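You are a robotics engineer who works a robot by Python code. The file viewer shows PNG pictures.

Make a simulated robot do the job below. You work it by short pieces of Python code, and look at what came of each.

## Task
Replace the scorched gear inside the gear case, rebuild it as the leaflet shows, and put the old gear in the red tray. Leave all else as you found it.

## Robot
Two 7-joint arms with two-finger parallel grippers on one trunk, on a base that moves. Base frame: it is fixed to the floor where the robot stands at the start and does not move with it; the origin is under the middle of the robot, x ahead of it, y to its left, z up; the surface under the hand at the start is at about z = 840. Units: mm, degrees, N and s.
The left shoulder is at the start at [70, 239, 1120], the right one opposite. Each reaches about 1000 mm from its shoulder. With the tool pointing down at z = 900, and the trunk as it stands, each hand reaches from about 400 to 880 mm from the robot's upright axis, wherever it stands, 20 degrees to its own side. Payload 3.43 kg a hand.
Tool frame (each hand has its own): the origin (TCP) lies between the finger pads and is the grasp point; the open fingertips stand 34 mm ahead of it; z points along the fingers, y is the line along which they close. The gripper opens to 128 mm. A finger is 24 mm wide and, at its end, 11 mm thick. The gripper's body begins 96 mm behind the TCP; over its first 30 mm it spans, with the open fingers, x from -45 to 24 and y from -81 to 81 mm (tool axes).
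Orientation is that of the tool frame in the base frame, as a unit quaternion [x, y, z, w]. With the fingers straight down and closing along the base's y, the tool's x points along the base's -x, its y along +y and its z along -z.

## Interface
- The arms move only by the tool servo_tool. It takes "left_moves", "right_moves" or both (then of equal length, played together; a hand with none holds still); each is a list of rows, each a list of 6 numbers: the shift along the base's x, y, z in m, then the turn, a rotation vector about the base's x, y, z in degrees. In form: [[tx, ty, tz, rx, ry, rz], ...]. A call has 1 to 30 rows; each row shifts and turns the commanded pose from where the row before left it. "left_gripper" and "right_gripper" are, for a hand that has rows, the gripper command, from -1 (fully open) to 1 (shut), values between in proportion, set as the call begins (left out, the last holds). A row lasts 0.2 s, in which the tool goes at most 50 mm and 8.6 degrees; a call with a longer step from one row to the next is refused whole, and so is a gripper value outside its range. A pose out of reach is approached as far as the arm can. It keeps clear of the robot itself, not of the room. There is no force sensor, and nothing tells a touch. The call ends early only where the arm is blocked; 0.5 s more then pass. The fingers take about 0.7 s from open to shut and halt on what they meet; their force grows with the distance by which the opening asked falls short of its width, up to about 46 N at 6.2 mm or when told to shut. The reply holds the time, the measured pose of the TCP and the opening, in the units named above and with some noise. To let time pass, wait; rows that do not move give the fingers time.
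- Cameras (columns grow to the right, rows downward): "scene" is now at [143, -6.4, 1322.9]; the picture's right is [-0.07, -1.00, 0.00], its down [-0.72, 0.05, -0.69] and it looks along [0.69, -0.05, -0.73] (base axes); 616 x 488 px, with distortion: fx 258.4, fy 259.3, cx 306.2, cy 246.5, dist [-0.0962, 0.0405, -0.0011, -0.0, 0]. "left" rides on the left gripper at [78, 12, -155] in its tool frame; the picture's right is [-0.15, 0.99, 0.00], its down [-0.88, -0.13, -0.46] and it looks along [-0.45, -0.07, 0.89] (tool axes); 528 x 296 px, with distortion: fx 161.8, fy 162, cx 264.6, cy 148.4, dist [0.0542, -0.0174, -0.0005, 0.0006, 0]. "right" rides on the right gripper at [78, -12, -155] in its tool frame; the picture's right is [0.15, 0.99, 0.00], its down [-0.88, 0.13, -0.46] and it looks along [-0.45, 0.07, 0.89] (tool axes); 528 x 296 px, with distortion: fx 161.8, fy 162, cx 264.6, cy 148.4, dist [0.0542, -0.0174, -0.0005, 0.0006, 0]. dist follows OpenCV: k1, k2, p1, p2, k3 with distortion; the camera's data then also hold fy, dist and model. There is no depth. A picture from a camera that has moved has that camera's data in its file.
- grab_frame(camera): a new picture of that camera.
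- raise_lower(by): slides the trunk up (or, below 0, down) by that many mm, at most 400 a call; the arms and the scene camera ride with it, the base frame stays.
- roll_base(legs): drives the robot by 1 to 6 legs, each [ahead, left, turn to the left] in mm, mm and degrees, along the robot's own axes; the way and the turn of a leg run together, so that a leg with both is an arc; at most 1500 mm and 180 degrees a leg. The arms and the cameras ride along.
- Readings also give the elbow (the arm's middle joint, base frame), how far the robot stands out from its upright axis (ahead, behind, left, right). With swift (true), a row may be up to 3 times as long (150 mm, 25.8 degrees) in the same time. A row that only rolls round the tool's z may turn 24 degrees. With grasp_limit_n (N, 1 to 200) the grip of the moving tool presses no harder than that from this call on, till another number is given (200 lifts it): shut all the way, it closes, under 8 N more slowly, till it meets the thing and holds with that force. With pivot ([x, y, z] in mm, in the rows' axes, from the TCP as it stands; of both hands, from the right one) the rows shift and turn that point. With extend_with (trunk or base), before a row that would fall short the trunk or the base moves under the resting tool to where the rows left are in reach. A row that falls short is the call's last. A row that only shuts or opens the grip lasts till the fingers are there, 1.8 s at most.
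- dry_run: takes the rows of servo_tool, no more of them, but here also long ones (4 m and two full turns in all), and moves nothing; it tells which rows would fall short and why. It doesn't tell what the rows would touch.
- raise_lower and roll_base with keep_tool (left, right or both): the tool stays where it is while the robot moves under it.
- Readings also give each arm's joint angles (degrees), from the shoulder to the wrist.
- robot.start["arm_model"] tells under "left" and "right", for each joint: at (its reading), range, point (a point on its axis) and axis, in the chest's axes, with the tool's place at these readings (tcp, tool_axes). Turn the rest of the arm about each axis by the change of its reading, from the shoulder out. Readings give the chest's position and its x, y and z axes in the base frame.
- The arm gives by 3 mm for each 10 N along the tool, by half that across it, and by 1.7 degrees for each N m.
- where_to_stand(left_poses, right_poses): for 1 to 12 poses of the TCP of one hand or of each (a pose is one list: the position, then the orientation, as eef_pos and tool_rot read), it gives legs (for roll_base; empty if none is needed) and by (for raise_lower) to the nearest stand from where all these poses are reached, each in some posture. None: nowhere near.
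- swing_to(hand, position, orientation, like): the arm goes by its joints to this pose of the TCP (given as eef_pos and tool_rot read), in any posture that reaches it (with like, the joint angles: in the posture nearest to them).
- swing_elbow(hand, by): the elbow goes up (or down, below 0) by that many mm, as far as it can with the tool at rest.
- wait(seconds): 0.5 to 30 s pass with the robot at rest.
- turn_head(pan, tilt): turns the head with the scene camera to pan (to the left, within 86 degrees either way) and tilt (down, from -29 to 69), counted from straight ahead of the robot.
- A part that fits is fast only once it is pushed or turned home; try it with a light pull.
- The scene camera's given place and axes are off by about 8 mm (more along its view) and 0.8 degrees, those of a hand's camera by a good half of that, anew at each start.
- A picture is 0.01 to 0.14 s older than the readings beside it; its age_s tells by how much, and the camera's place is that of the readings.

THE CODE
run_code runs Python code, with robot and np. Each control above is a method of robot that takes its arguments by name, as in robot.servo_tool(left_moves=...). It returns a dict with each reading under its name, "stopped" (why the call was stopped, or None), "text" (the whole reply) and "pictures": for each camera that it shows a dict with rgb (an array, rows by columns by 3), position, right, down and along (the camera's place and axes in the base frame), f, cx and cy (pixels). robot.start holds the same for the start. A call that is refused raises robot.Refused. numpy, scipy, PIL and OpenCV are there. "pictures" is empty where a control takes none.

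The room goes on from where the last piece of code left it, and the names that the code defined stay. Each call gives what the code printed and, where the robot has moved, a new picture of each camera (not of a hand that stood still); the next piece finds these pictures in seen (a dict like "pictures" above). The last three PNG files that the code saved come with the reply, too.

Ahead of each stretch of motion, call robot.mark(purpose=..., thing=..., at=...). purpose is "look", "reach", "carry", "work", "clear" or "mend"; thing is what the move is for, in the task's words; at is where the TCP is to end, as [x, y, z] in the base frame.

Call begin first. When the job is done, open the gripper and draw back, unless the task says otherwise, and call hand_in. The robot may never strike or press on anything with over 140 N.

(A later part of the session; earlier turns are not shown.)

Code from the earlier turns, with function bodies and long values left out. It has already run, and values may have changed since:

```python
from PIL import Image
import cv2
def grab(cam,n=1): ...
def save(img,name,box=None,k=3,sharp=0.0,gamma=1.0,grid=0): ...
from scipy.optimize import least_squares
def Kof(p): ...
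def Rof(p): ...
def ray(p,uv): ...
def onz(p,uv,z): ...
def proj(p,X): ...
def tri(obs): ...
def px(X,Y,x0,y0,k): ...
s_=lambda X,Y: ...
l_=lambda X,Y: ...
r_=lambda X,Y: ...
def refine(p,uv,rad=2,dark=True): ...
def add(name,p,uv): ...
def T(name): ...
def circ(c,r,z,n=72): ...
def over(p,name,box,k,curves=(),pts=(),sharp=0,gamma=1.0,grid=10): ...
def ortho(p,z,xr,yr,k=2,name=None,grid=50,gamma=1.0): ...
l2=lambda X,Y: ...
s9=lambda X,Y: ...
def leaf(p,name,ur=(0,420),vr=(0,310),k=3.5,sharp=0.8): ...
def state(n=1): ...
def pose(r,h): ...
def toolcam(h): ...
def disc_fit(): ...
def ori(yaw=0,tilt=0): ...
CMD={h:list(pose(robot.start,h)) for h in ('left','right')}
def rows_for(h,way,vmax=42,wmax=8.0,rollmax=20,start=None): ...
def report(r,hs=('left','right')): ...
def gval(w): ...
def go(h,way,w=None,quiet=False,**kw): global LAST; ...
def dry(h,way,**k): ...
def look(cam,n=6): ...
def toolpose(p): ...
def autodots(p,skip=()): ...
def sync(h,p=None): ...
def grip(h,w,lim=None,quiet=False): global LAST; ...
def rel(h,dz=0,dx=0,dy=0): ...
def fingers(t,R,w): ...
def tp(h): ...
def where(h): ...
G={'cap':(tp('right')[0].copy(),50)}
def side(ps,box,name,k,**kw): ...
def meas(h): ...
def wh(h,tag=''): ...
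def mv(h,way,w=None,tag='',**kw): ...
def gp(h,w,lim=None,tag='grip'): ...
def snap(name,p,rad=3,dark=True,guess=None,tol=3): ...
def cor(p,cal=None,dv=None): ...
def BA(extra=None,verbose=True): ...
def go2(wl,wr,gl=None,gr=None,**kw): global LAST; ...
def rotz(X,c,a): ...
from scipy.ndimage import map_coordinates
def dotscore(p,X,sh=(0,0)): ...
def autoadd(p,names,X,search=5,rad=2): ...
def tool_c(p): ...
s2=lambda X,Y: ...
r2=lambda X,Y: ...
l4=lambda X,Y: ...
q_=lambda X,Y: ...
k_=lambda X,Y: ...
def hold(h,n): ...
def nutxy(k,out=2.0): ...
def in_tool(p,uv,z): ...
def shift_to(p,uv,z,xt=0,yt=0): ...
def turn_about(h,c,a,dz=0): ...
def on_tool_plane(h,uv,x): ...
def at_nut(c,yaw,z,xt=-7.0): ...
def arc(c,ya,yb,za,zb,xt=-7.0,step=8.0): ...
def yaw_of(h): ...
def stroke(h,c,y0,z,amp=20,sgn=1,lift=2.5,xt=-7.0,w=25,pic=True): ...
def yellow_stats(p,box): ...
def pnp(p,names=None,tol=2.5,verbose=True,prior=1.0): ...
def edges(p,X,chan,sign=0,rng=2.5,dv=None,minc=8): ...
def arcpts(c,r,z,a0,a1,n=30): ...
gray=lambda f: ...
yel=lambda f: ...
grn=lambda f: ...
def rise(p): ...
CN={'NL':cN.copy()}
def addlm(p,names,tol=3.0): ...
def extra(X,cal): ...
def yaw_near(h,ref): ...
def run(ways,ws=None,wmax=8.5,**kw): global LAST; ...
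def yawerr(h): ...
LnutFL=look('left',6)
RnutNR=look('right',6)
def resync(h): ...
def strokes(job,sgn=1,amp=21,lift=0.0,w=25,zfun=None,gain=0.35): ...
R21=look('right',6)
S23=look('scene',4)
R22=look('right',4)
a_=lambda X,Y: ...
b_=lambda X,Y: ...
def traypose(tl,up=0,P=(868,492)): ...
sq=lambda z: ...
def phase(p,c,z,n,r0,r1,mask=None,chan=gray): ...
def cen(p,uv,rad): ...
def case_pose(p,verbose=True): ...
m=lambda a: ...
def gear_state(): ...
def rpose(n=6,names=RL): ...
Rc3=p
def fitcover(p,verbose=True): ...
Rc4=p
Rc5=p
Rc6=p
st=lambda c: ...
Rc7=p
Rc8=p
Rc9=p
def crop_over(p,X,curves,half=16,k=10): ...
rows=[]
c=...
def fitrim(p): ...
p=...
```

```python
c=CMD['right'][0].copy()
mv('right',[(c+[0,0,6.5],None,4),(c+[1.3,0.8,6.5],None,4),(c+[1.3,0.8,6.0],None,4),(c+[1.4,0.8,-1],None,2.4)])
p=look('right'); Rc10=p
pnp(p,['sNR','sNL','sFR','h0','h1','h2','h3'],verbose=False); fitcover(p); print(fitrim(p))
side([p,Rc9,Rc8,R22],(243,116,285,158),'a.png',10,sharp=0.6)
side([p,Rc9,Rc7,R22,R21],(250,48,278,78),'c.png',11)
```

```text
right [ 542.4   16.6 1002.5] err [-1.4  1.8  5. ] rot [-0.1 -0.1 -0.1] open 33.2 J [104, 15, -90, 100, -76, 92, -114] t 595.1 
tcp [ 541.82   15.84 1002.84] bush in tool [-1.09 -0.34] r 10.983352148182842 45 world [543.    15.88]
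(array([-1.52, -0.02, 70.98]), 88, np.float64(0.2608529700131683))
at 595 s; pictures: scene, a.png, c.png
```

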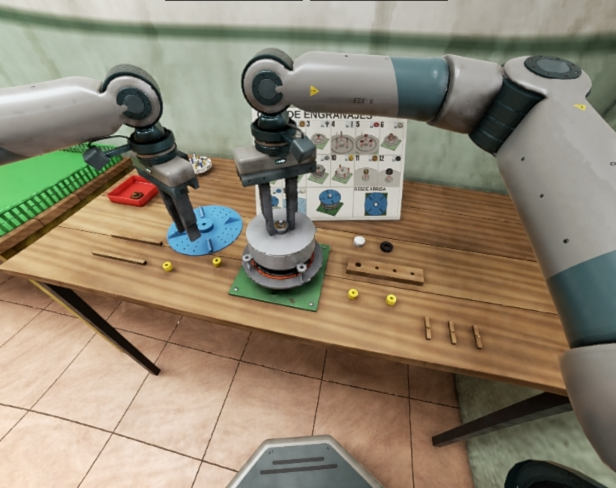

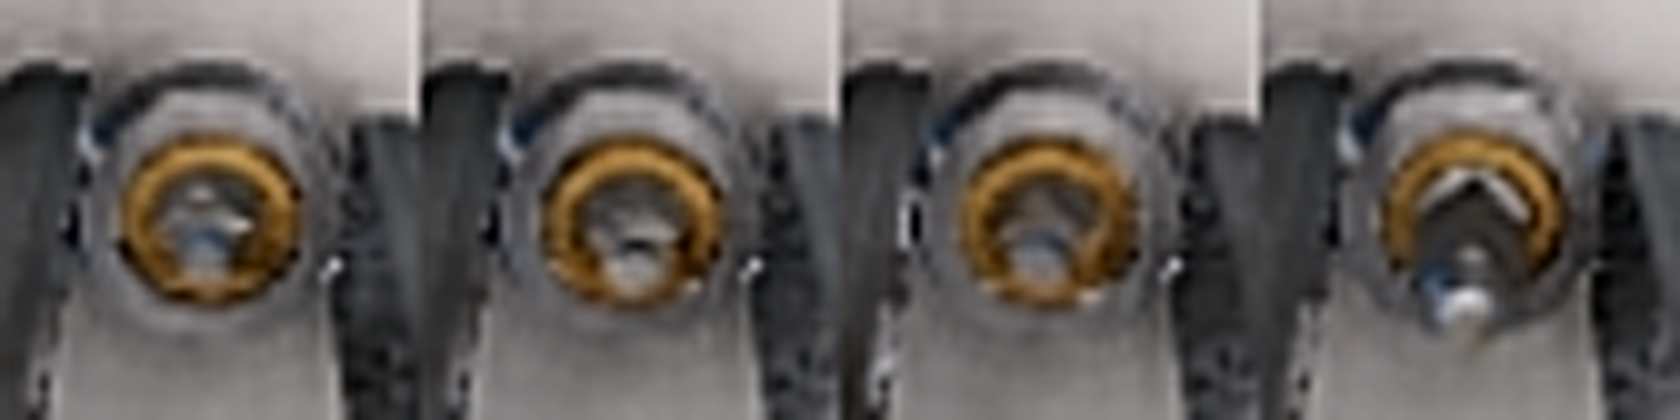

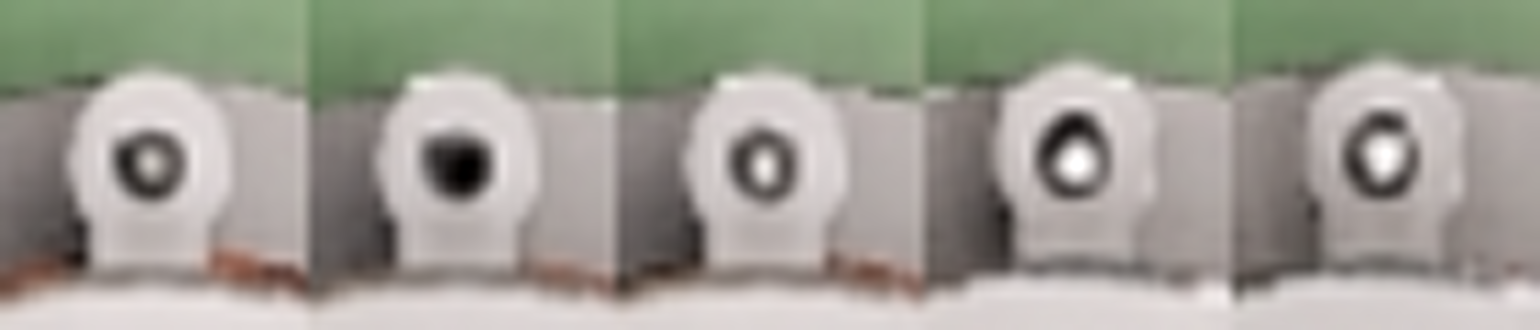

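```python
c=CMD['right'][0].copy()
for d in [(-0.4,-0.5),(-0.7,-1.1),(-1.2,-0.8),(-0.2,-1.4)]:
    t=mv('right',[(c+[d[0],d[1],3.6],None,4),(c+[d[0],d[1],3.0],None,4)])
    t=(t+meas('right'))/2
    if t[2]<1001.3: break
p=look('right'); Rc11=p
pnp(p,['sNR','sNL','sFR','h0','h1','h2','h3'],verbose=False); fitcover(p); print(fitrim(p))
side([p,Rc10,Rc9,R22],(243,116,285,158),'a.png',10,sharp=0.6)
```

```text
right [ 542.7   16.  1002.7] err [-0.7  1.7  2.2] rot [ 0.   0.  -0.1] open 33.2 J [104, 15, -90, 100, -76, 92, -114] t 595.8 
 right [540.8  14.6 999.6] err [-2.3  0.9 -0.9] rot [ 0.   0.  -0.2] open 33.2 J [104, 15, -90, 101, -77, 91, -114] t 596.6 
tcp [541.19  14.54 999.43] bush in tool [-0.27  1.87] r 9.291342437678951 41 world [540.78  16.36]
(array([-1.54, -0.01, 70.96]), 87, np.float64(0.22059153080064675))
at 597 s; pictures: scene, right, a.png
```

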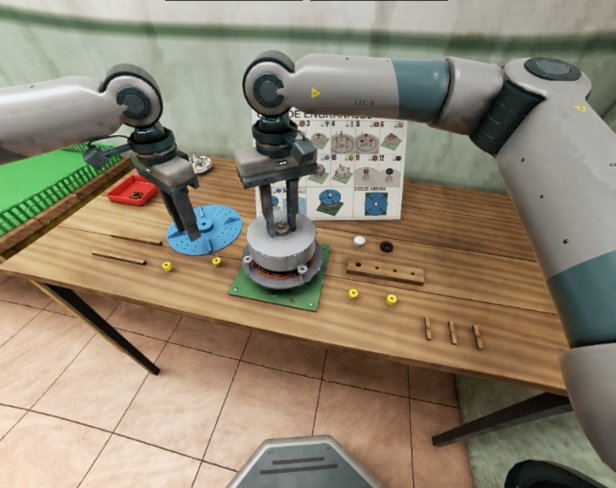

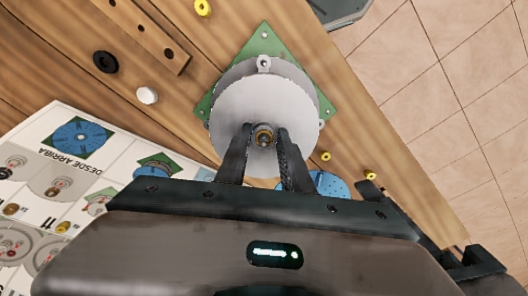

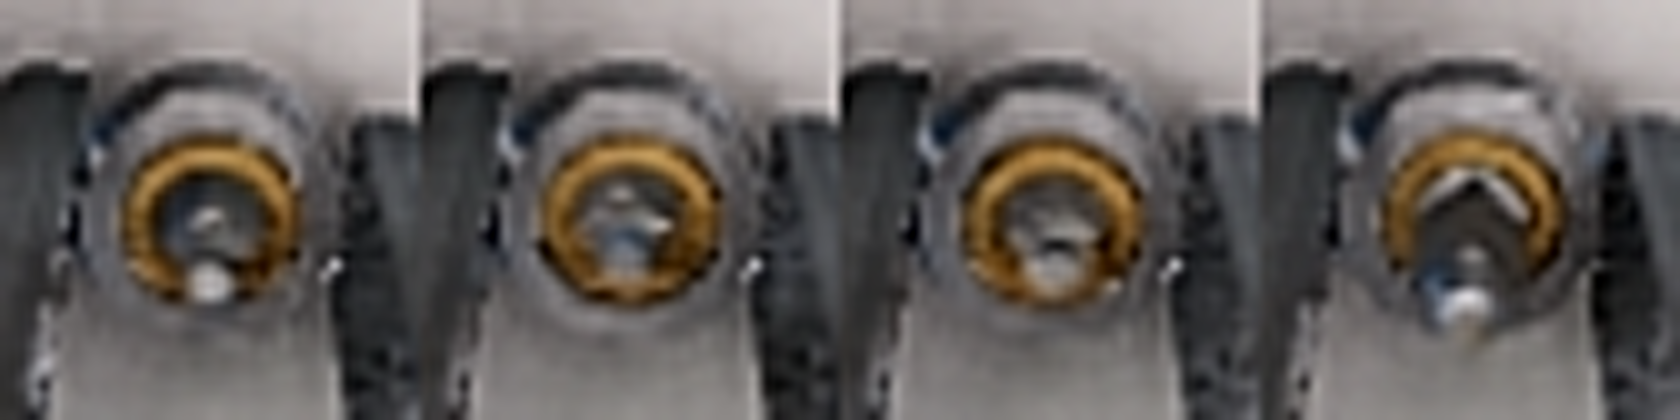

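```python
robot.mark(purpose='carry',thing='cover',at=[541.5,15.7,975])
c=CMD['right'][0].copy()
t=mv('right',[(c+[0.5,0.7,-2],None,2),(c+[0.6,0.8,-7],None,2.5)])
if t[2]-CMD['right'][0][2]<1.2:
    t=mv('right',[(c+[1.0,1.0,-20],None,4.5)])
p=look('right'); Rc12=p
pnp(p,['sNR','sNL','sFR','h0','h1','h2','h3'],verbose=False); print(tool_c(p)[0]); print(fitrim(p))
side([p,Rc11,R22,R21],(243,116,285,158),'a.png',10,sharp=0.6)
side([p,Rc11,Rc7,R22,R21],(250,48,278,78),'c.png',11)
```

```text
right [542.8  14.8 992.7] err [-0.9  0.3 -0.8] rot [ 0.2  0.3 -0.1] open 33.2 J [103, 15, -90, 101, -77, 91, -114] t 598.0 
 right [542.3  15.4 978.3] err [-1.8  0.7 -2.2] rot [ 0.1  0.  -0.1] open 33.2 J [103, 15, -91, 101, -78, 90, -114] t 598.9 
[542.3   15.4  979.13]
(array([-1.67, -0.12, 71.06]), 90, np.float64(0.21488473347903891))
at 599 s; pictures: scene, right, a.png, c.png
```

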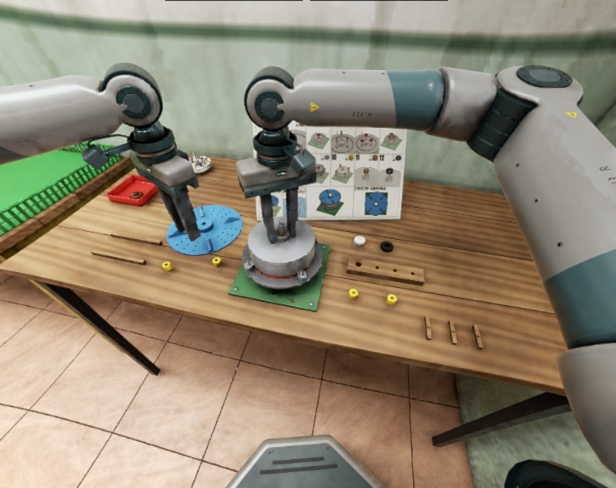

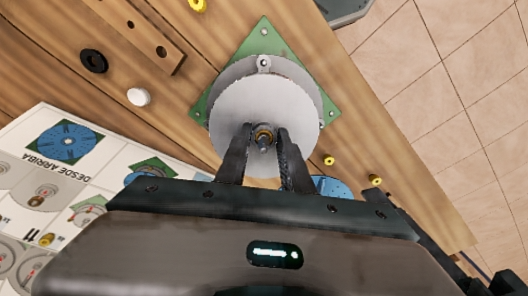

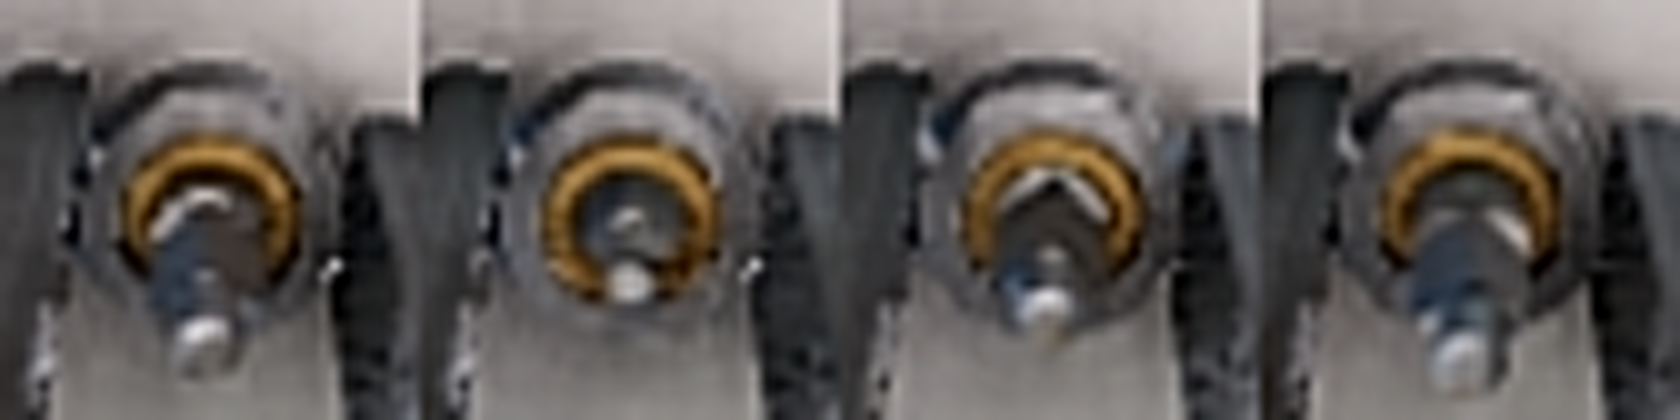

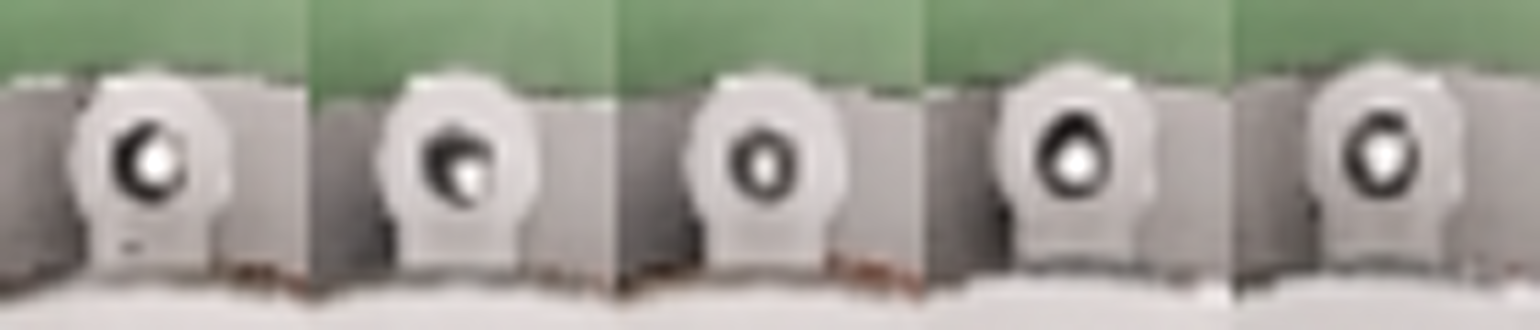

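```python
robot.mark(purpose='work',thing='cover',at=[541.5,15.7,975])
c=CMD['right'][0].copy()
t=mv('right',[(c+[-0.6,0.1,-1.5],ori(19.8),2),(c+[-0.6,0.1,-9.5],None,2.8)])
p=look('right'); Rc13=p
pnp(p,['sNR','sNL','sFR','h0','h1','h2','h3'],verbose=False); print(tool_c(p)[0]); print(fitrim(p))
side([p,R21],(180,10,350,190),'a.png',4.5,sharp=0.3)
s=look('scene',8); side([s,S23],(232,200,332,300),'b.png',8,sharp=0.4)
```

```text
right [542.2  14.  975.4] err [-1.3 -0.8  4.4] rot [ 0.1 -0.1  0.1] open 33.2 J [102, 15, -92, 102, -78, 89, -114] t 600.0 
[542.01  15.03 975.27]
(array([-1.66, -0.08, 71.04]), 89, np.float64(0.19142291338742723))
at 600 s; pictures: scene, right, a.png, b.png
```

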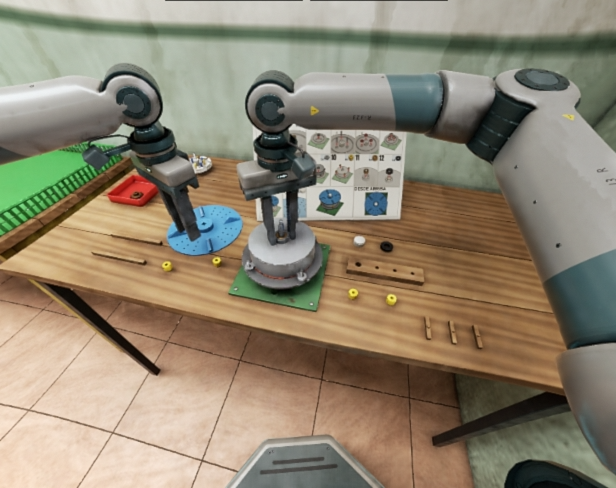

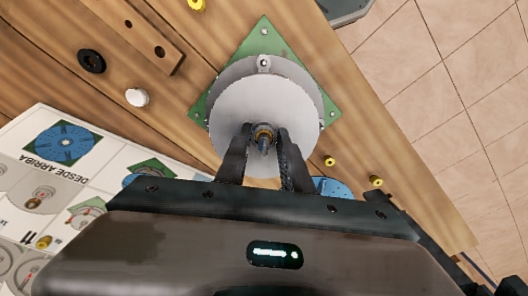

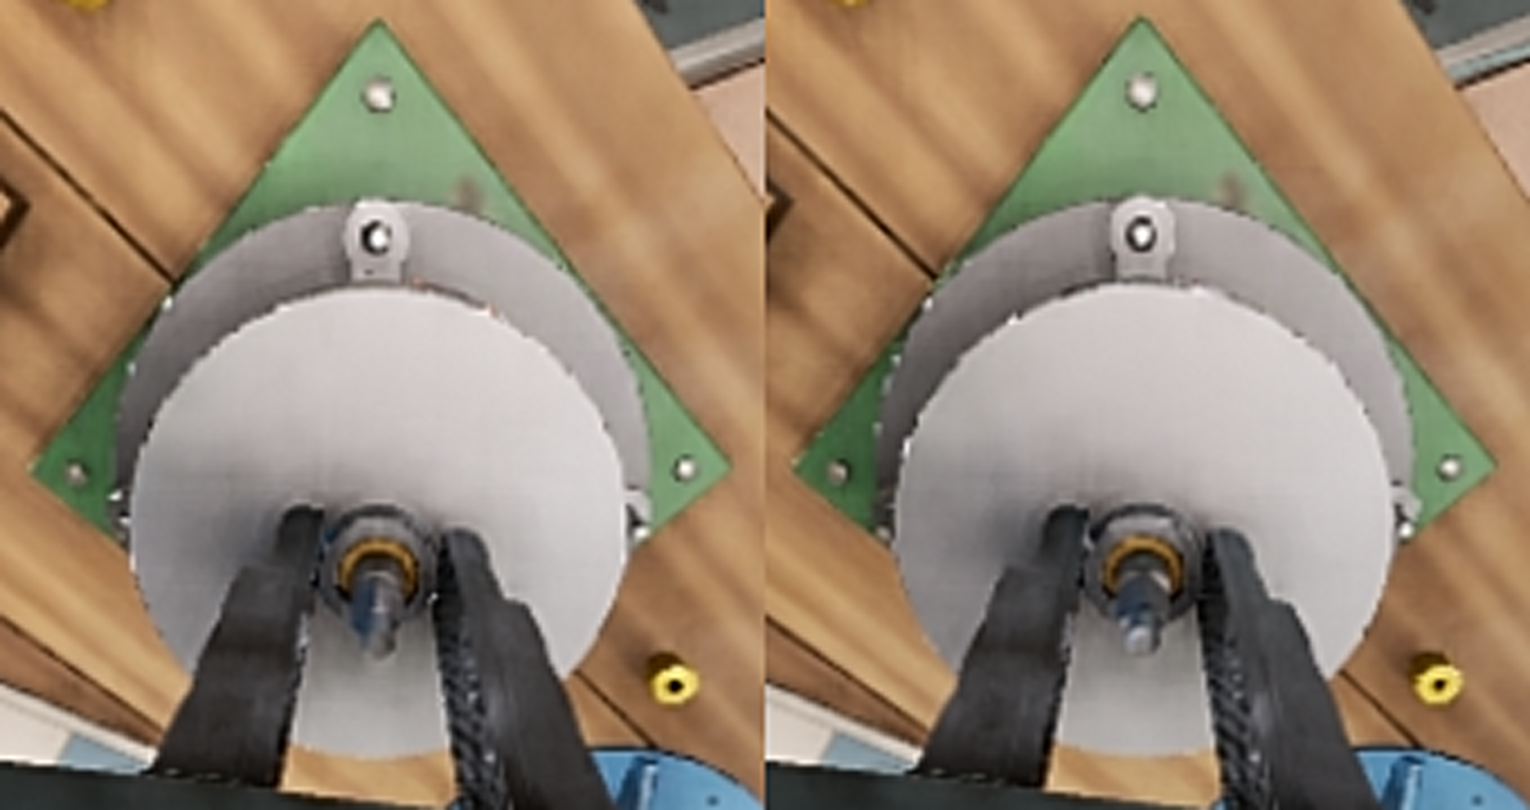

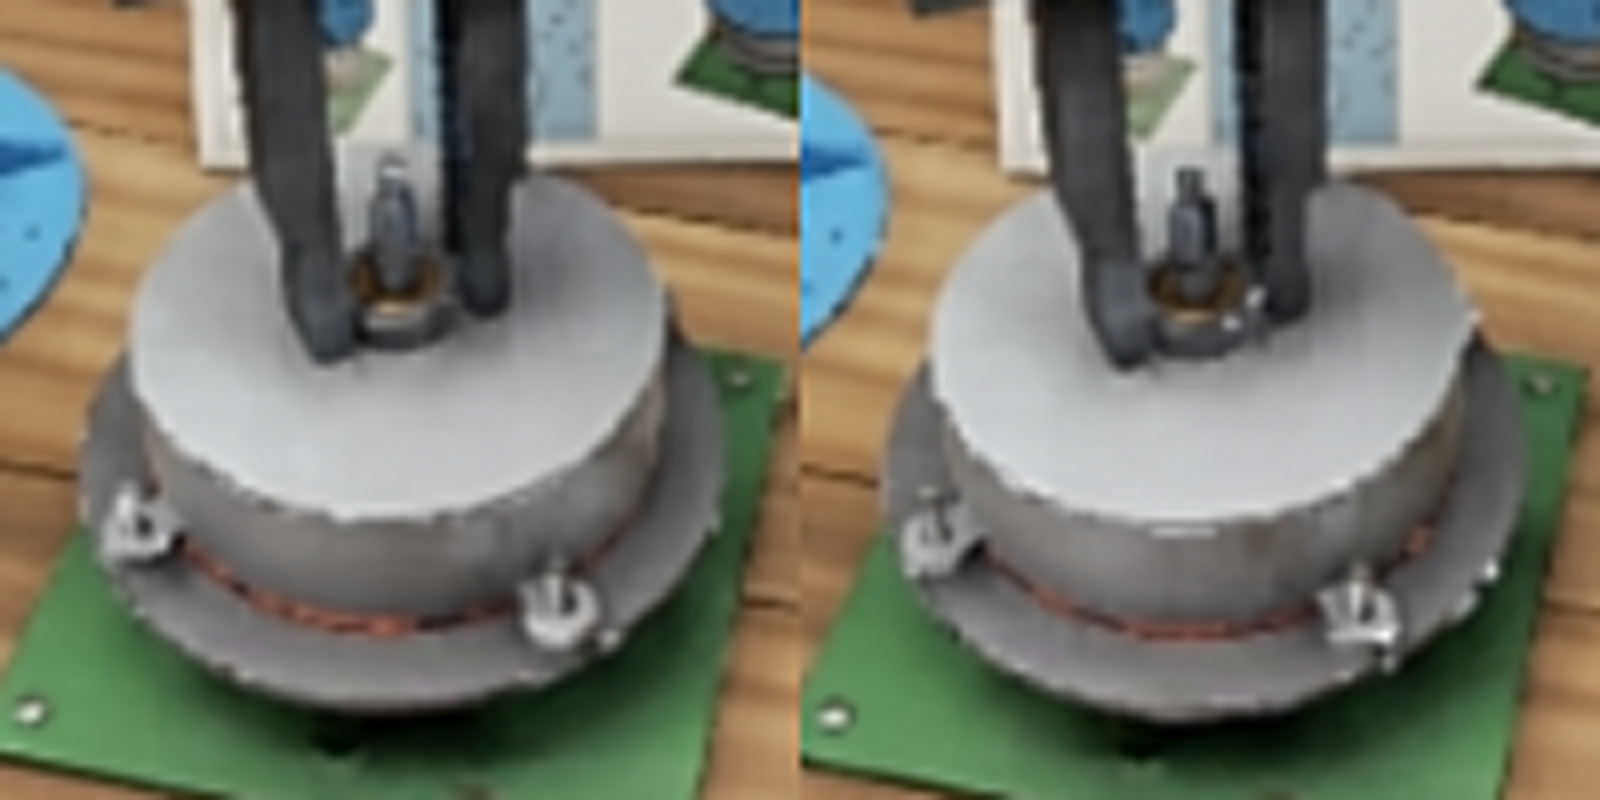

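```python
robot.mark(purpose='clear',thing='cover',at=[542,15,1032])
c=CMD['right'][0].copy()
mv('right',[(c+[0,0,4],None,4)]); gp('right',44)
resync('right'); resync('left')
mv('right',[((542,15,1032),None)])
robot.mark(purpose='reach',thing='nuts',at=[445,-140,879])
run({'right':[((475,-90,1005),ori(26)),((448,-135,945),ori(30)),((445.2,-139.7,905),ori(30),25)],
     'left':[((556,290,960),ori(-78)),((554.4,305.1,905),ori(-85),25)]},{'left':34,'right':34})
wh('left'); wh('right')
Ln=look('left'); Rn=look('right')
side([Ln,LnutFL],(225,90,305,170),'a.png',9); side([Rn,RnutNR],(225,90,305,170),'b.png',9)
print(G.keys())
```

```text
right [542.2  13.9 975.4] err [-1.3 -0.9  0.4] rot [ 0.1 -0.1  0.1] open 33.2 J [102, 15, -91, 102, -78, 89, -114] t 600.5 
grip right [542.1  14.1 973.6] err [-1.4 -0.7 -1.4] rot [0.  0.  0.2] open 43.9 J [102, 15, -92, 102, -78, 89, -114] t 601.0 
 right [ 542.7   16.7 1031.2] err [ 0.7  1.7 -0.8] rot [0.1 0.  0. ] open 43.9 J [106, 15, -88, 99, -74, 93, -115] t 602.0 
 left [554.4 305.7 902.4] err [ 0.   0.6 -2.6] rot [-0.3  0.2  0. ] open 34.5 J [91, 55, -87, 112, 92, -93, -28] t 604.5 
 right [ 445.6 -140.3  903.4] err [ 0.4 -0.6 -1.6] rot [0.1 0.  0.1] open 33.6 J [96, 38, -94, 131, -86, 87, -118] t 604.5 
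dict_keys(['cap', 'disc', 'seal', 'NL', 'FL', 'NR', 'FR', 'cover', 'drum', 'old'])
at 605 s; pictures: scene, right, left, a.png, b.png
```

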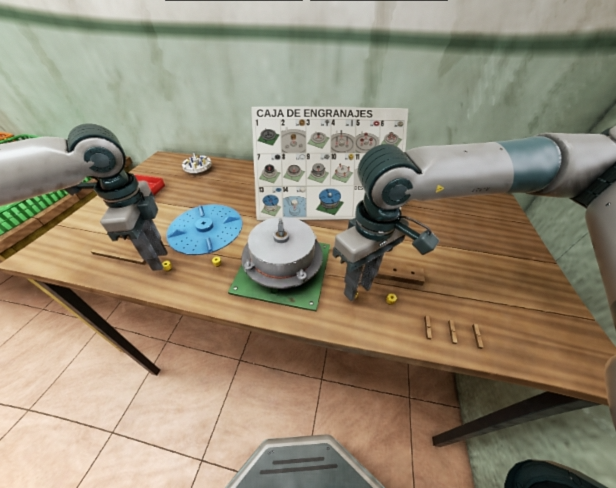

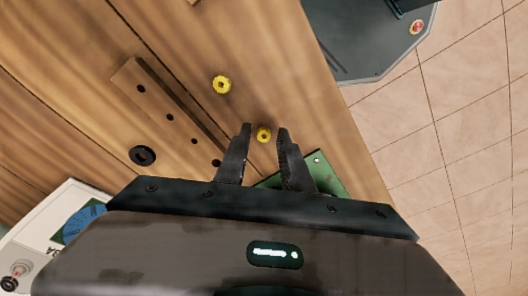

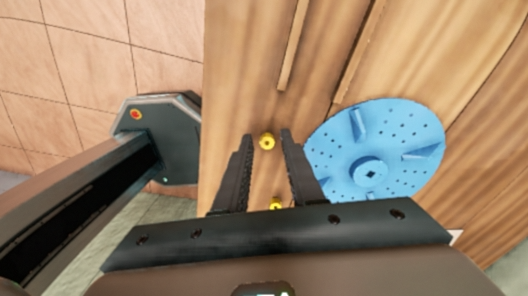

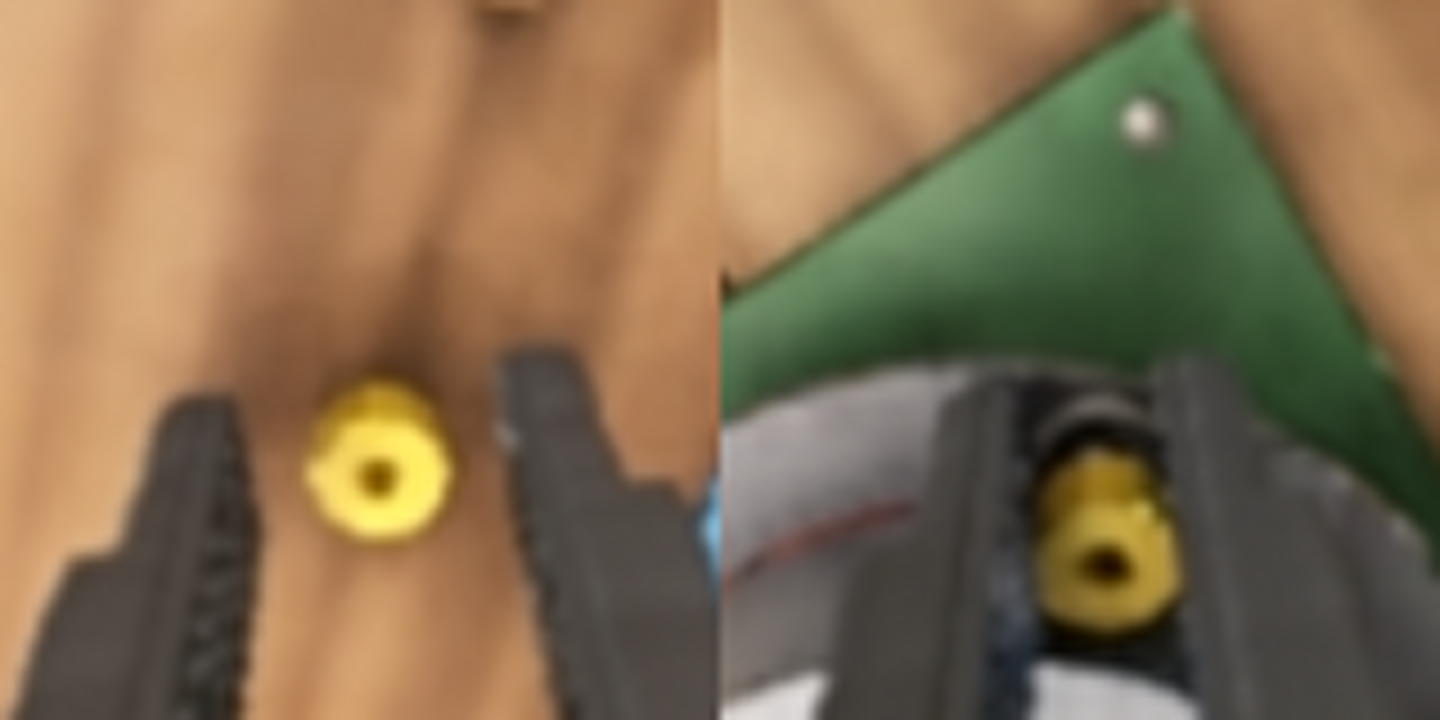

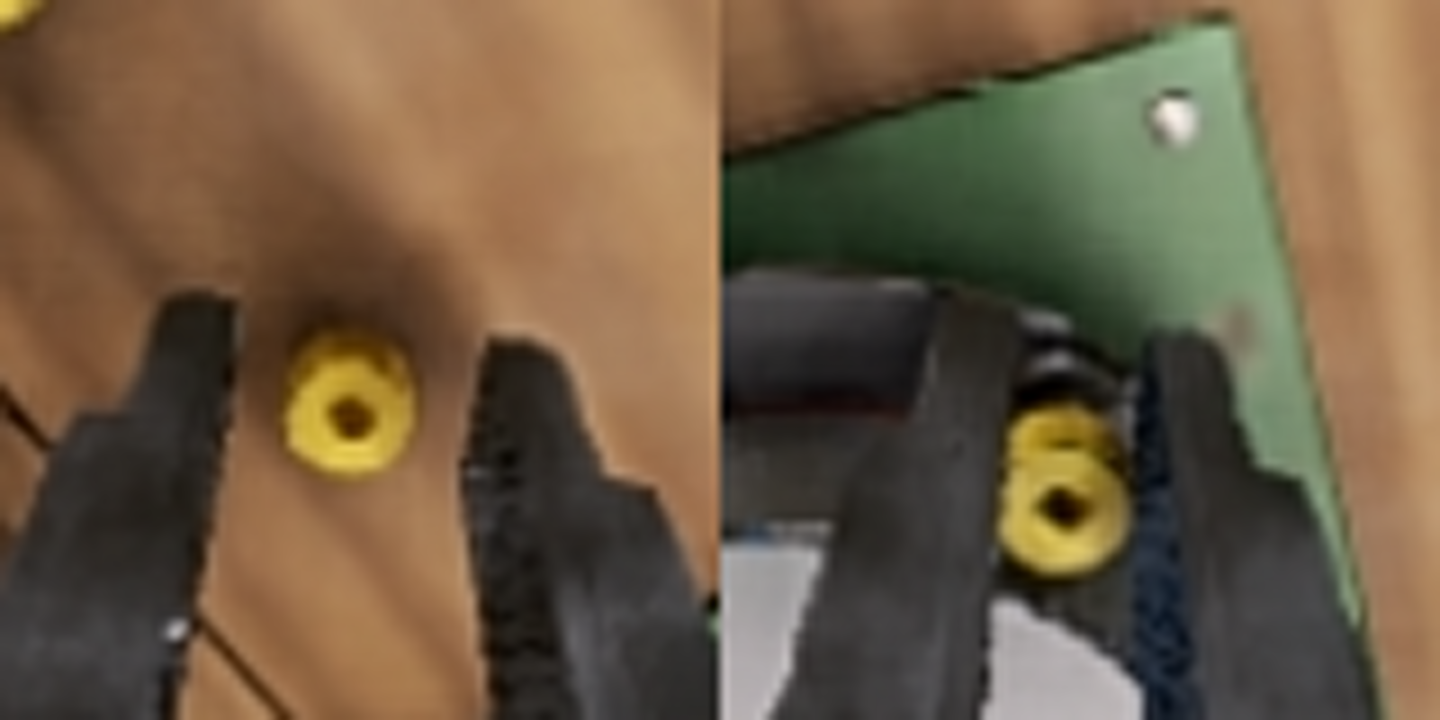

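```python
def hole(p,uv,rad=3.2):
    """dark hole centre on the yellow nut"""
    g=p['f32'][...,0]+p['f32'][...,1]; u=np.array(uv,float)
    for it in range(4):
        xs,ys=np.meshgrid(np.arange(-rad,rad+.01,.25),np.arange(-rad,rad+.01,.25)); m=xs**2+ys**2<=rad**2
        v=map_coordinates(g,[u[1]+ys[m],u[0]+xs[m]],order=1); w=np.clip(0.5*(np.percentile(v,90)+v.min())-v,0,None)
        u=u+np.array([(w*xs[m]).sum(),(w*ys[m]).sum()])/w.sum()
    return u
uL=hole(Ln,(266.5,142.6)); uR=hole(Rn,(263.5,135.8)); print(uL,uR)
dL=shift_to(Ln,uL,857.0,-7.5,0); dR=shift_to(Rn,uR,857.0,-7.5,0)
print(in_tool(Ln,uL,857)[1],in_tool(Rn,uR,857)[1])
print(G['FL'],G['NR'])
for p,uv in ((LnutFL,(267.5,152.5)),(RnutNR,(263,146))):
    u=hole(p,uv); print(u,toolpose(p)[0])
    for dz in (18,20,22,24): print(dz,in_tool(p,u,toolpose(p)[0][2]-dz)[0])
```

```text
[266.53 142.66] [263.64 136.  ]
in tool [-9.6  -0.82 45.68] shift [-0.64 -2.17]
in tool [-8.22  0.85 46.52] shift [0.19 1.09]
[553.7  294.98 857.  ] [ 450.78 -134.76  857.  ]
(array([619.65,  62.25, 946.03]), np.float64(-130.3)) (array([465.31, -29.34, 945.55]), np.float64(49.70000000000001))
[267.4  152.44] [619.4   62.1  946.46]
18 [-9.41 -0.11 18.  ]
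20 [-10.49  -0.23  19.99]
22 [-11.58  -0.34  21.99]
24 [-12.67  -0.46  23.99]
[262.69 146.01] [465.03 -29.38 945.69]
18 [-9.52 -0.06 17.99]
20 [-10.51   0.07  19.99]
22 [-11.5    0.2   21.99]
24 [-12.49   0.34  23.98]
at 605 s; pictures: none, as the robot has not moved
```

```python
resync('left'); resync('right')
dL=shift_to(Ln,uL,857.0,-8.5,0); dR=shift_to(Rn,uR,857.0,-8.5,0)
run({'left':[(np.r_[CMD['left'][0][:2]+dL,879.3],None,12)],'right':[(np.r_[CMD['right'][0][:2]+dR,879.3],None,12)]})
run({h:hold(h,1) for h in('left','right')},{'left':0,'right':0})
tL=wh('left'); tR=wh('right')
Ln2=look('left'); Rn2=look('right')
for p,uv in ((Ln2,(267,149)),(Rn2,(263,143))):
    u=hole(p,uv); print(u,in_tool(p,u,857.0)[0])
side([Ln2,Rn2],(225,100,305,180),'a.png',9)
```

```text
in tool [-9.6  -0.82 45.68] shift [-0.72 -1.17]
in tool [-8.22  0.85 46.52] shift [-0.67  0.59]
 left [553.3 305.4 880.7] err [-0.4  0.9  1.4] rot [-0.3  0.2  0. ] open 17.7 J [88, 55, -88, 113, 90, -91, -28] t 606.3 
 right [ 444.4 -139.2  880.9] err [-0.6  0.5  1.6] rot [-0.   0.1  0.1] open 17.2 J [94, 38, -95, 131, -89, 86, -117] t 606.3 
[267.2  151.01] [-11.04  -0.46  24.69]
[262.69 144.05] [-10.16  -0.02  24.81]
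at 606 s; pictures: scene, right, left, a.png
```

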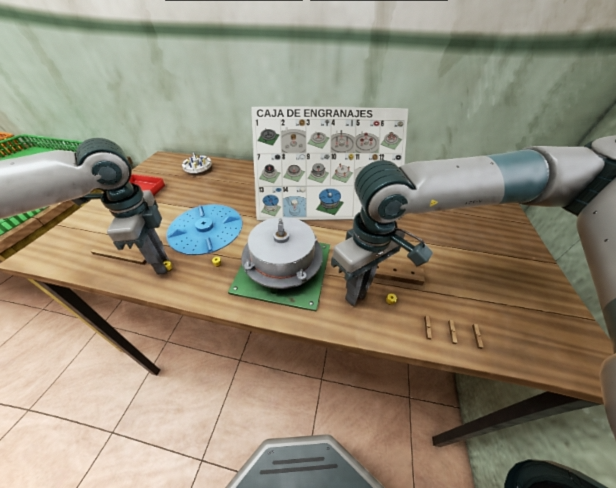

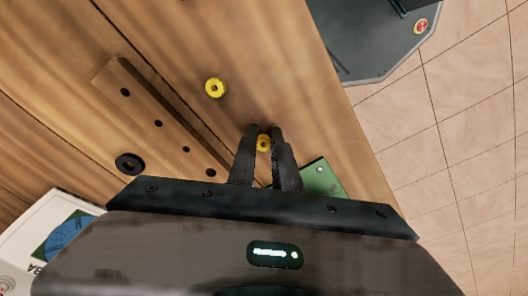

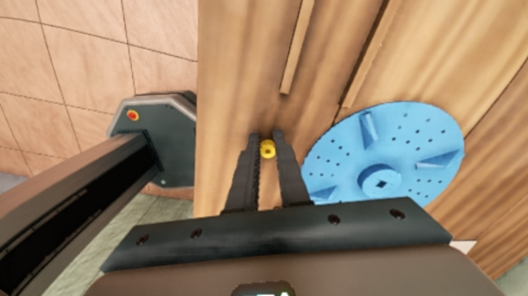

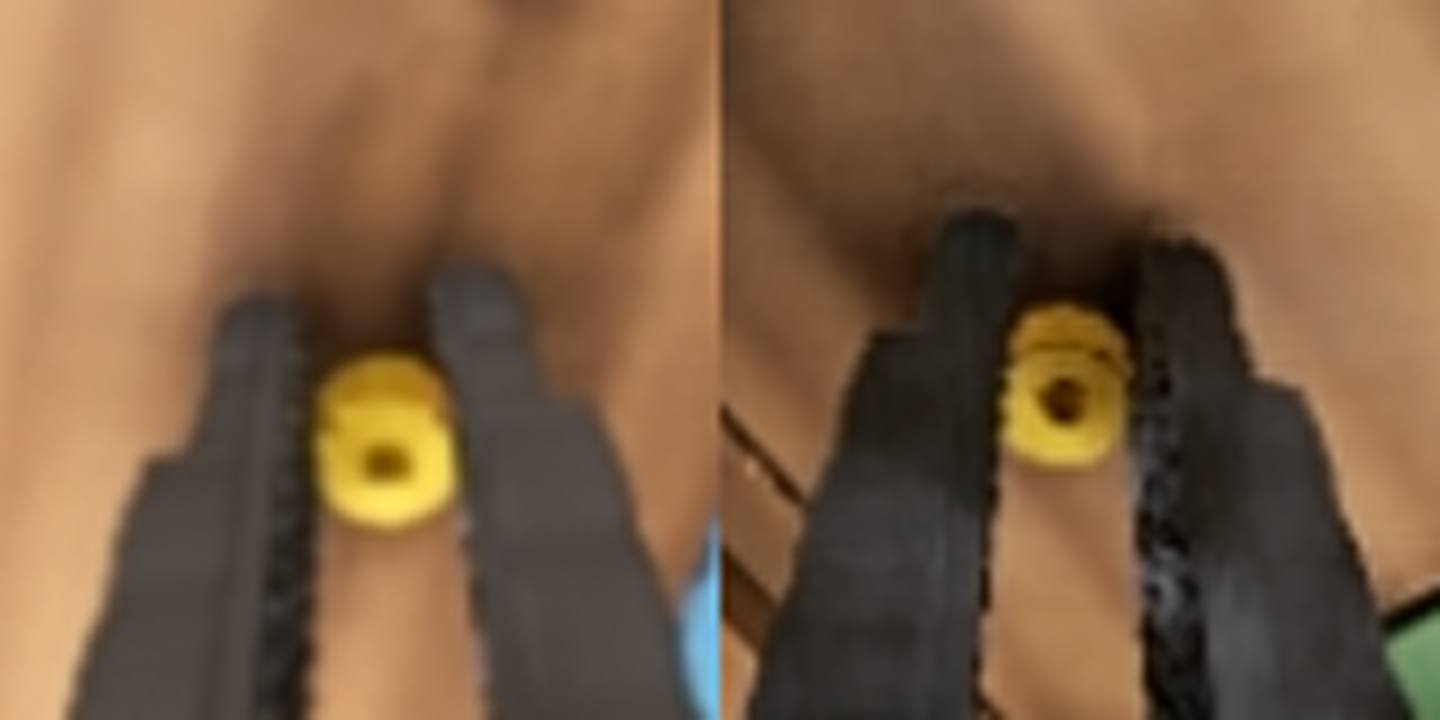

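```python
for p,uv in ((Rn,(221,85)),(Rn2,(214.5,88))):
    u=hole(p,uv); print(u,[onz(cor(p),u,z)[:2] for z in (855,857,859)], toolpose(p)[0])
    pnp(p,['sNR','h0','h1','h2','h3']); print('   ',onz(cor(p),u,857),tool_c(p)[0])
for p,u in ((Rn,uR),(Rn2,hole(Rn2,(263,143))),(Ln,uL),(Ln2,hole(Ln2,(267,149)))):
    print(in_tool(p,u,857)[:3])
def nutmodel(c,zt,h=16.3,r=10.3):
    return [circ(c,r,zt,32),circ(c,3.2,zt,16),circ(c,r,zt-h,32)]
ims=[]
for p,u in ((Rn,uR),(Rn2,hole(Rn2,(263,143))),(Ln,uL),(Ln2,hole(Ln2,(267,149)))):
    X=onz(cor(p),u,857); ims.append(crop_over(p,X,nutmodel(X[:2],857),half=18,k=11))
Image.fromarray(np.hstack(ims)).save('a.png')
```

```text
[221.16  83.93] [array([ 431.02, -215.34]), array([ 430.56, -215.09]), array([ 430.1 , -214.84])] [ 444.26 -139.67  903.54]
['sNR', 'h0', 'h1', 'h2', 'h3'] dv [ 1.94 -0.06  0.49 -0.11 -0.09  0.02] res 0.26612761301907994
    [ 433.08 -215.22  857.  ] [ 446.61 -139.75  904.18]
[215.17  87.38] [array([ 432.61, -214.89]), array([ 432.07, -214.61]), array([ 431.54, -214.32])] [ 443.9  -138.77  881.85]
['sNR', 'h0', 'h1', 'h2', 'h3'] dv [ 0.53 -0.12  0.06 -0.04 -0.08  0.06] res 0.33388862696611454
    [ 432.76 -214.84  857.  ] [ 444.65 -139.    881.96]
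(array([-8.5 ,  0.89, 47.18]), array([ 453.46, -134.66,  857.  ]), array([ 446.61, -139.75,  904.18]))
(array([-10.22,  -0.02,  24.93]), array([ 453.43, -133.9 ,  857.  ]), array([ 444.65, -139.  ,  881.96]))
(array([-9.6 , -0.82, 45.68]), array([553.7 , 294.98, 857.  ]), array([553.82, 304.85, 902.63]))
(array([-11.04,  -0.46,  24.69]), array([554.  , 293.37, 857.  ]), array([553.57, 304.54, 881.63]))
at 606 s; pictures: a.png
```

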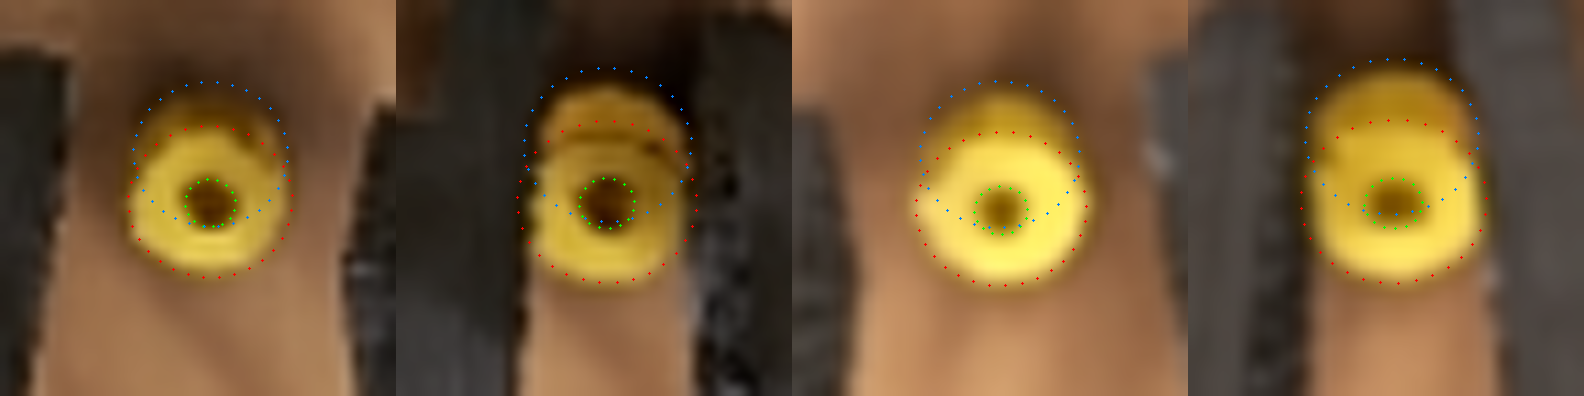

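```python
robot.mark(purpose='carry',thing='nuts',at=[465,-31,948])
resync('left'); resync('right')
eL=at_nut(CN['FL'],-130.3,1003,-11.0); eR=at_nut(CN['NR'],49.7,1003,-10.2)
run({'left':[(rel('left',35),None),((580,230,985),ori(-102)),((615,95,1006),ori(-126)),(eL[0],eL[1],20)],
     'right':[(rel('right',35),None),((450,-105,985),ori(38)),((460,-50,1006),ori(47),25),(eR[0],eR[1],10)]})
wh('left'); wh('right')
Ln3=look('left',8); Rn3=look('right',8)
pnp(Ln3,['sNR','sNL','sFL','sFR']); pnp(Rn3,['sNR','sNL','sFL','sFR','h0','h1','h2','h3'])
ims=[]
for p,k in ((Ln3,'FL'),(Rn3,'NR')):
    ims.append(crop_over(p,np.r_[CN[k],918],[circ(CN[k],2.5,918,16),circ(CN[k],2.5,902,16)],half=30,k=13))
Image.fromarray(np.hstack(ims)).save('a.png')
```

```text
left [ 622.7   63.  1002.9] err [ 0.9 -0.7 -0.1] rot [-0.2 -0.1  0.1] open 17.7 J [97, 21, -82, 91, 97, -100, -60] t 608.9 
 right [ 462.6  -30.3 1002.3] err [-2.4  1.3 -0.7] rot [ 0.4 -0.3 -0.2] open 17.2 J [104, 22, -86, 118, -75, 92, -132] t 608.9 
['sNL', 'sFL', 'sFR'] dv [-0.32 -0.37 -0.47 -0.02 -0.01  0.03] res 0.4612412503711312
['sNR', 'sFR', 'h0', 'h1'] dv [ 0.6  -0.14  0.2  -0.03 -0.07  0.01] res 0.41330537064425243
at 609 s; pictures: scene, right, left, a.png
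```

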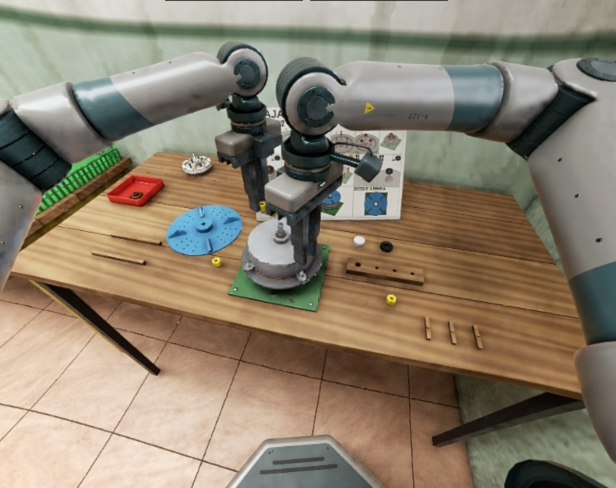

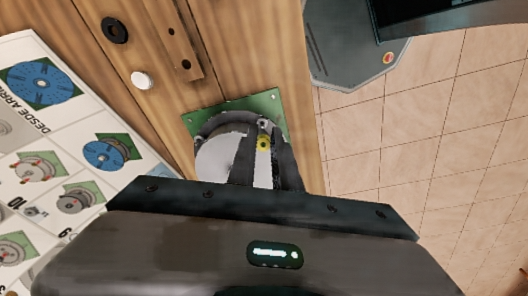

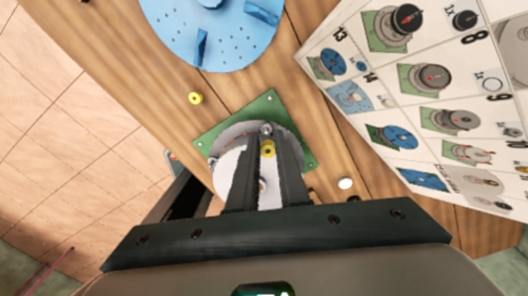

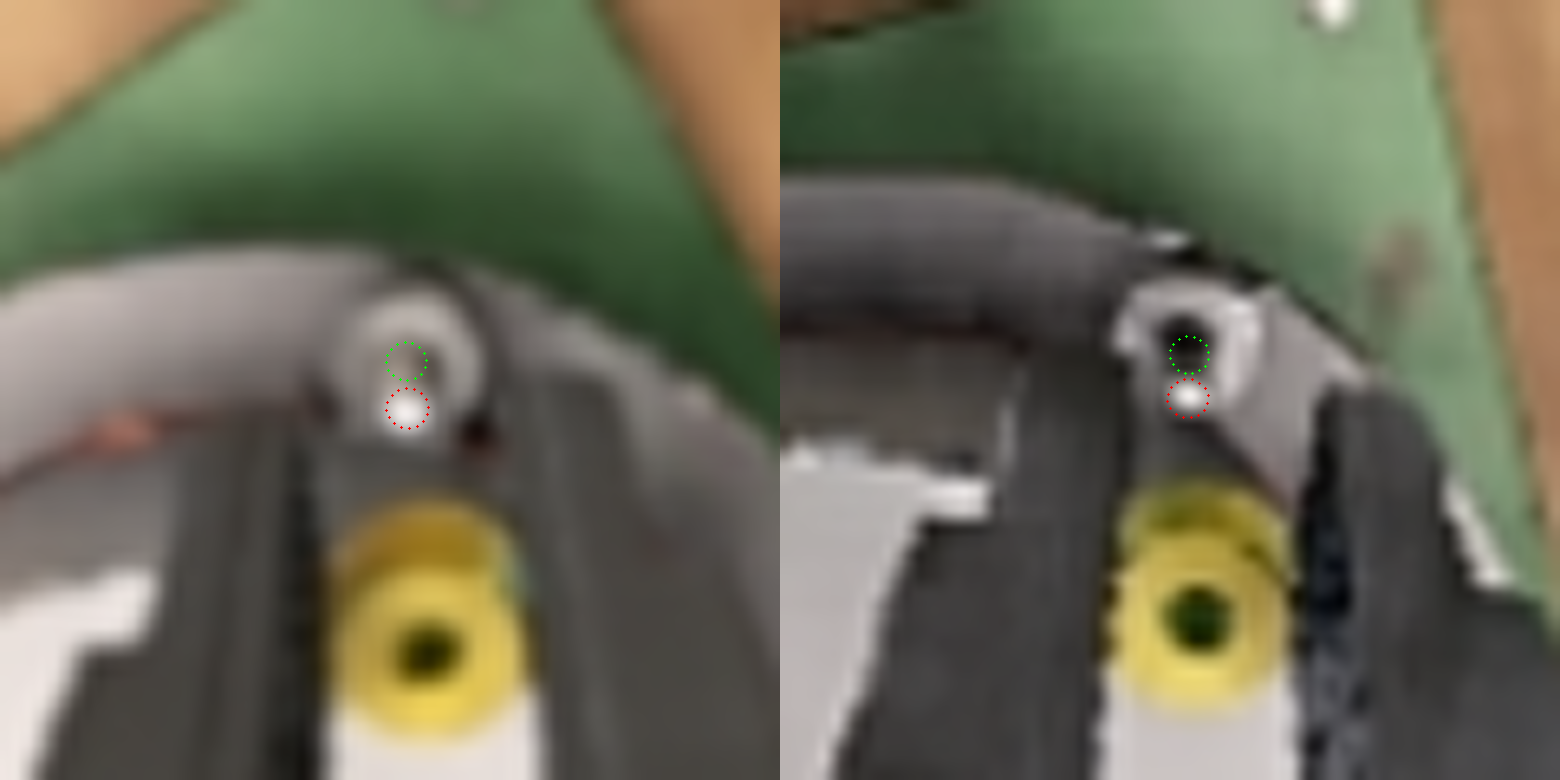

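```python
SC=['sNR','sNL','sFL','sFR','h0','h1','h2','h3']
NUV={'left':(267.2,151),'right':(262.7,144)}; DZ={'left':24.7,'right':24.9}
def nutpos(p,h):
    u=hole(p,NUV[h]); t,R=tool_c(p); o,d=ray(cor(p),u); ot=R.T@(o-t); dt=R.T@d
    q=ot+dt*(DZ[h]-ot[2])/dt[2]; return q,t+R@(q+[0,0,16.3]),u
def bright(p,uv,rad=1.8):
    g=p['f32'].mean(2); u=np.array(uv,float)
    for it in range(4):
        xs,ys=np.meshgrid(np.arange(-rad,rad+.01,.2),np.arange(-rad,rad+.01,.2)); m=xs**2+ys**2<=rad**2
        v=map_coordinates(g,[u[1]+ys[m],u[0]+xs[m]],order=1); w=np.clip(v-0.5*(v.max()+np.percentile(v,20)),0,None)
        u=u+np.array([(w*xs[m]).sum(),(w*ys[m]).sum()])/w.sum()
    return u
ST={}
for p,h,k in ((Ln3,'left','FL'),(Rn3,'right','NR')):
    u=bright(p,proj(cor(p),np.r_[CN[k],918])[0]); ST[k]=onz(cor(p),u,918)[:2]
    print(k,'stud',ST[k],CN[k],'nut',*nutpos(p,h))
way={}
for p,h,k in ((Ln3,'left','FL'),(Rn3,'right','NR')):
    ST[k]=(ST[k]+CN[k])/2
    q,X,u=nutpos(p,h); d=ST[k]-X[:2]; c=CMD[h][0]; dz=922.5-X[2]
    way[h]=[(c+np.r_[d,dz*0.7],None,15),(c+np.r_[d,dz],None,7)]
run(way)
def both(job,n=6):
    P={}
    for h,k in job.items():
        p=look(h,n); pnp(p,SC,verbose=False); q,X,u=nutpos(p,h); P[h]=(p,X)
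        print(k,'nut bottom',X,'off',X[:2]-ST[k],'in tool',q,'tcp',tool_c(p)[0],'cmd z',CMD[h][0][2].round(1))
    return P
JOB={'left':'FL','right':'NR'}
wh('left'); wh('right'); P=both(JOB)
side([P['left'][0],P['right'][0]],(235,110,295,170),'a.png',13)
```

```text
FL stud [614.22  55.25] [614.74  55.33] nut [-10.81  -0.16  24.7 ] [614.93  53.81 961.95] [267.42 150.81]
NR stud [471.08 -24.01] [471.56 -23.84] nut [-10.46   0.18  24.9 ] [470.24 -22.22 961.68] [262.82 144.25]
 left [621.8  64.6 962.8] err [ 0.4 -0.6 -0.8] rot [-0.4 -0.   0.1] open 17.7 J [94, 22, -84, 92, 94, -97, -59] t 610.1 
 right [465.9 -31.1 970.2] err [-0.1  2.2  6.3] rot [ 0.8 -0.9 -0.1] open 17.2 J [101, 23, -88, 120, -79, 89, -132] t 610.1 
FL nut bottom [614.27  55.36 922.16] off [-0.21  0.07] in tool [-10.84  -0.18  24.7 ] tcp [621.34  63.75 963.12] cmd z 963.6
NR nut bottom [473.3  -23.7  929.86] off [1.98 0.23] in tool [-10.44   0.    24.9 ] tcp [465.86 -32.14 970.85] cmd z 963.8
at 610 s; pictures: scene, right, left, a.png
```

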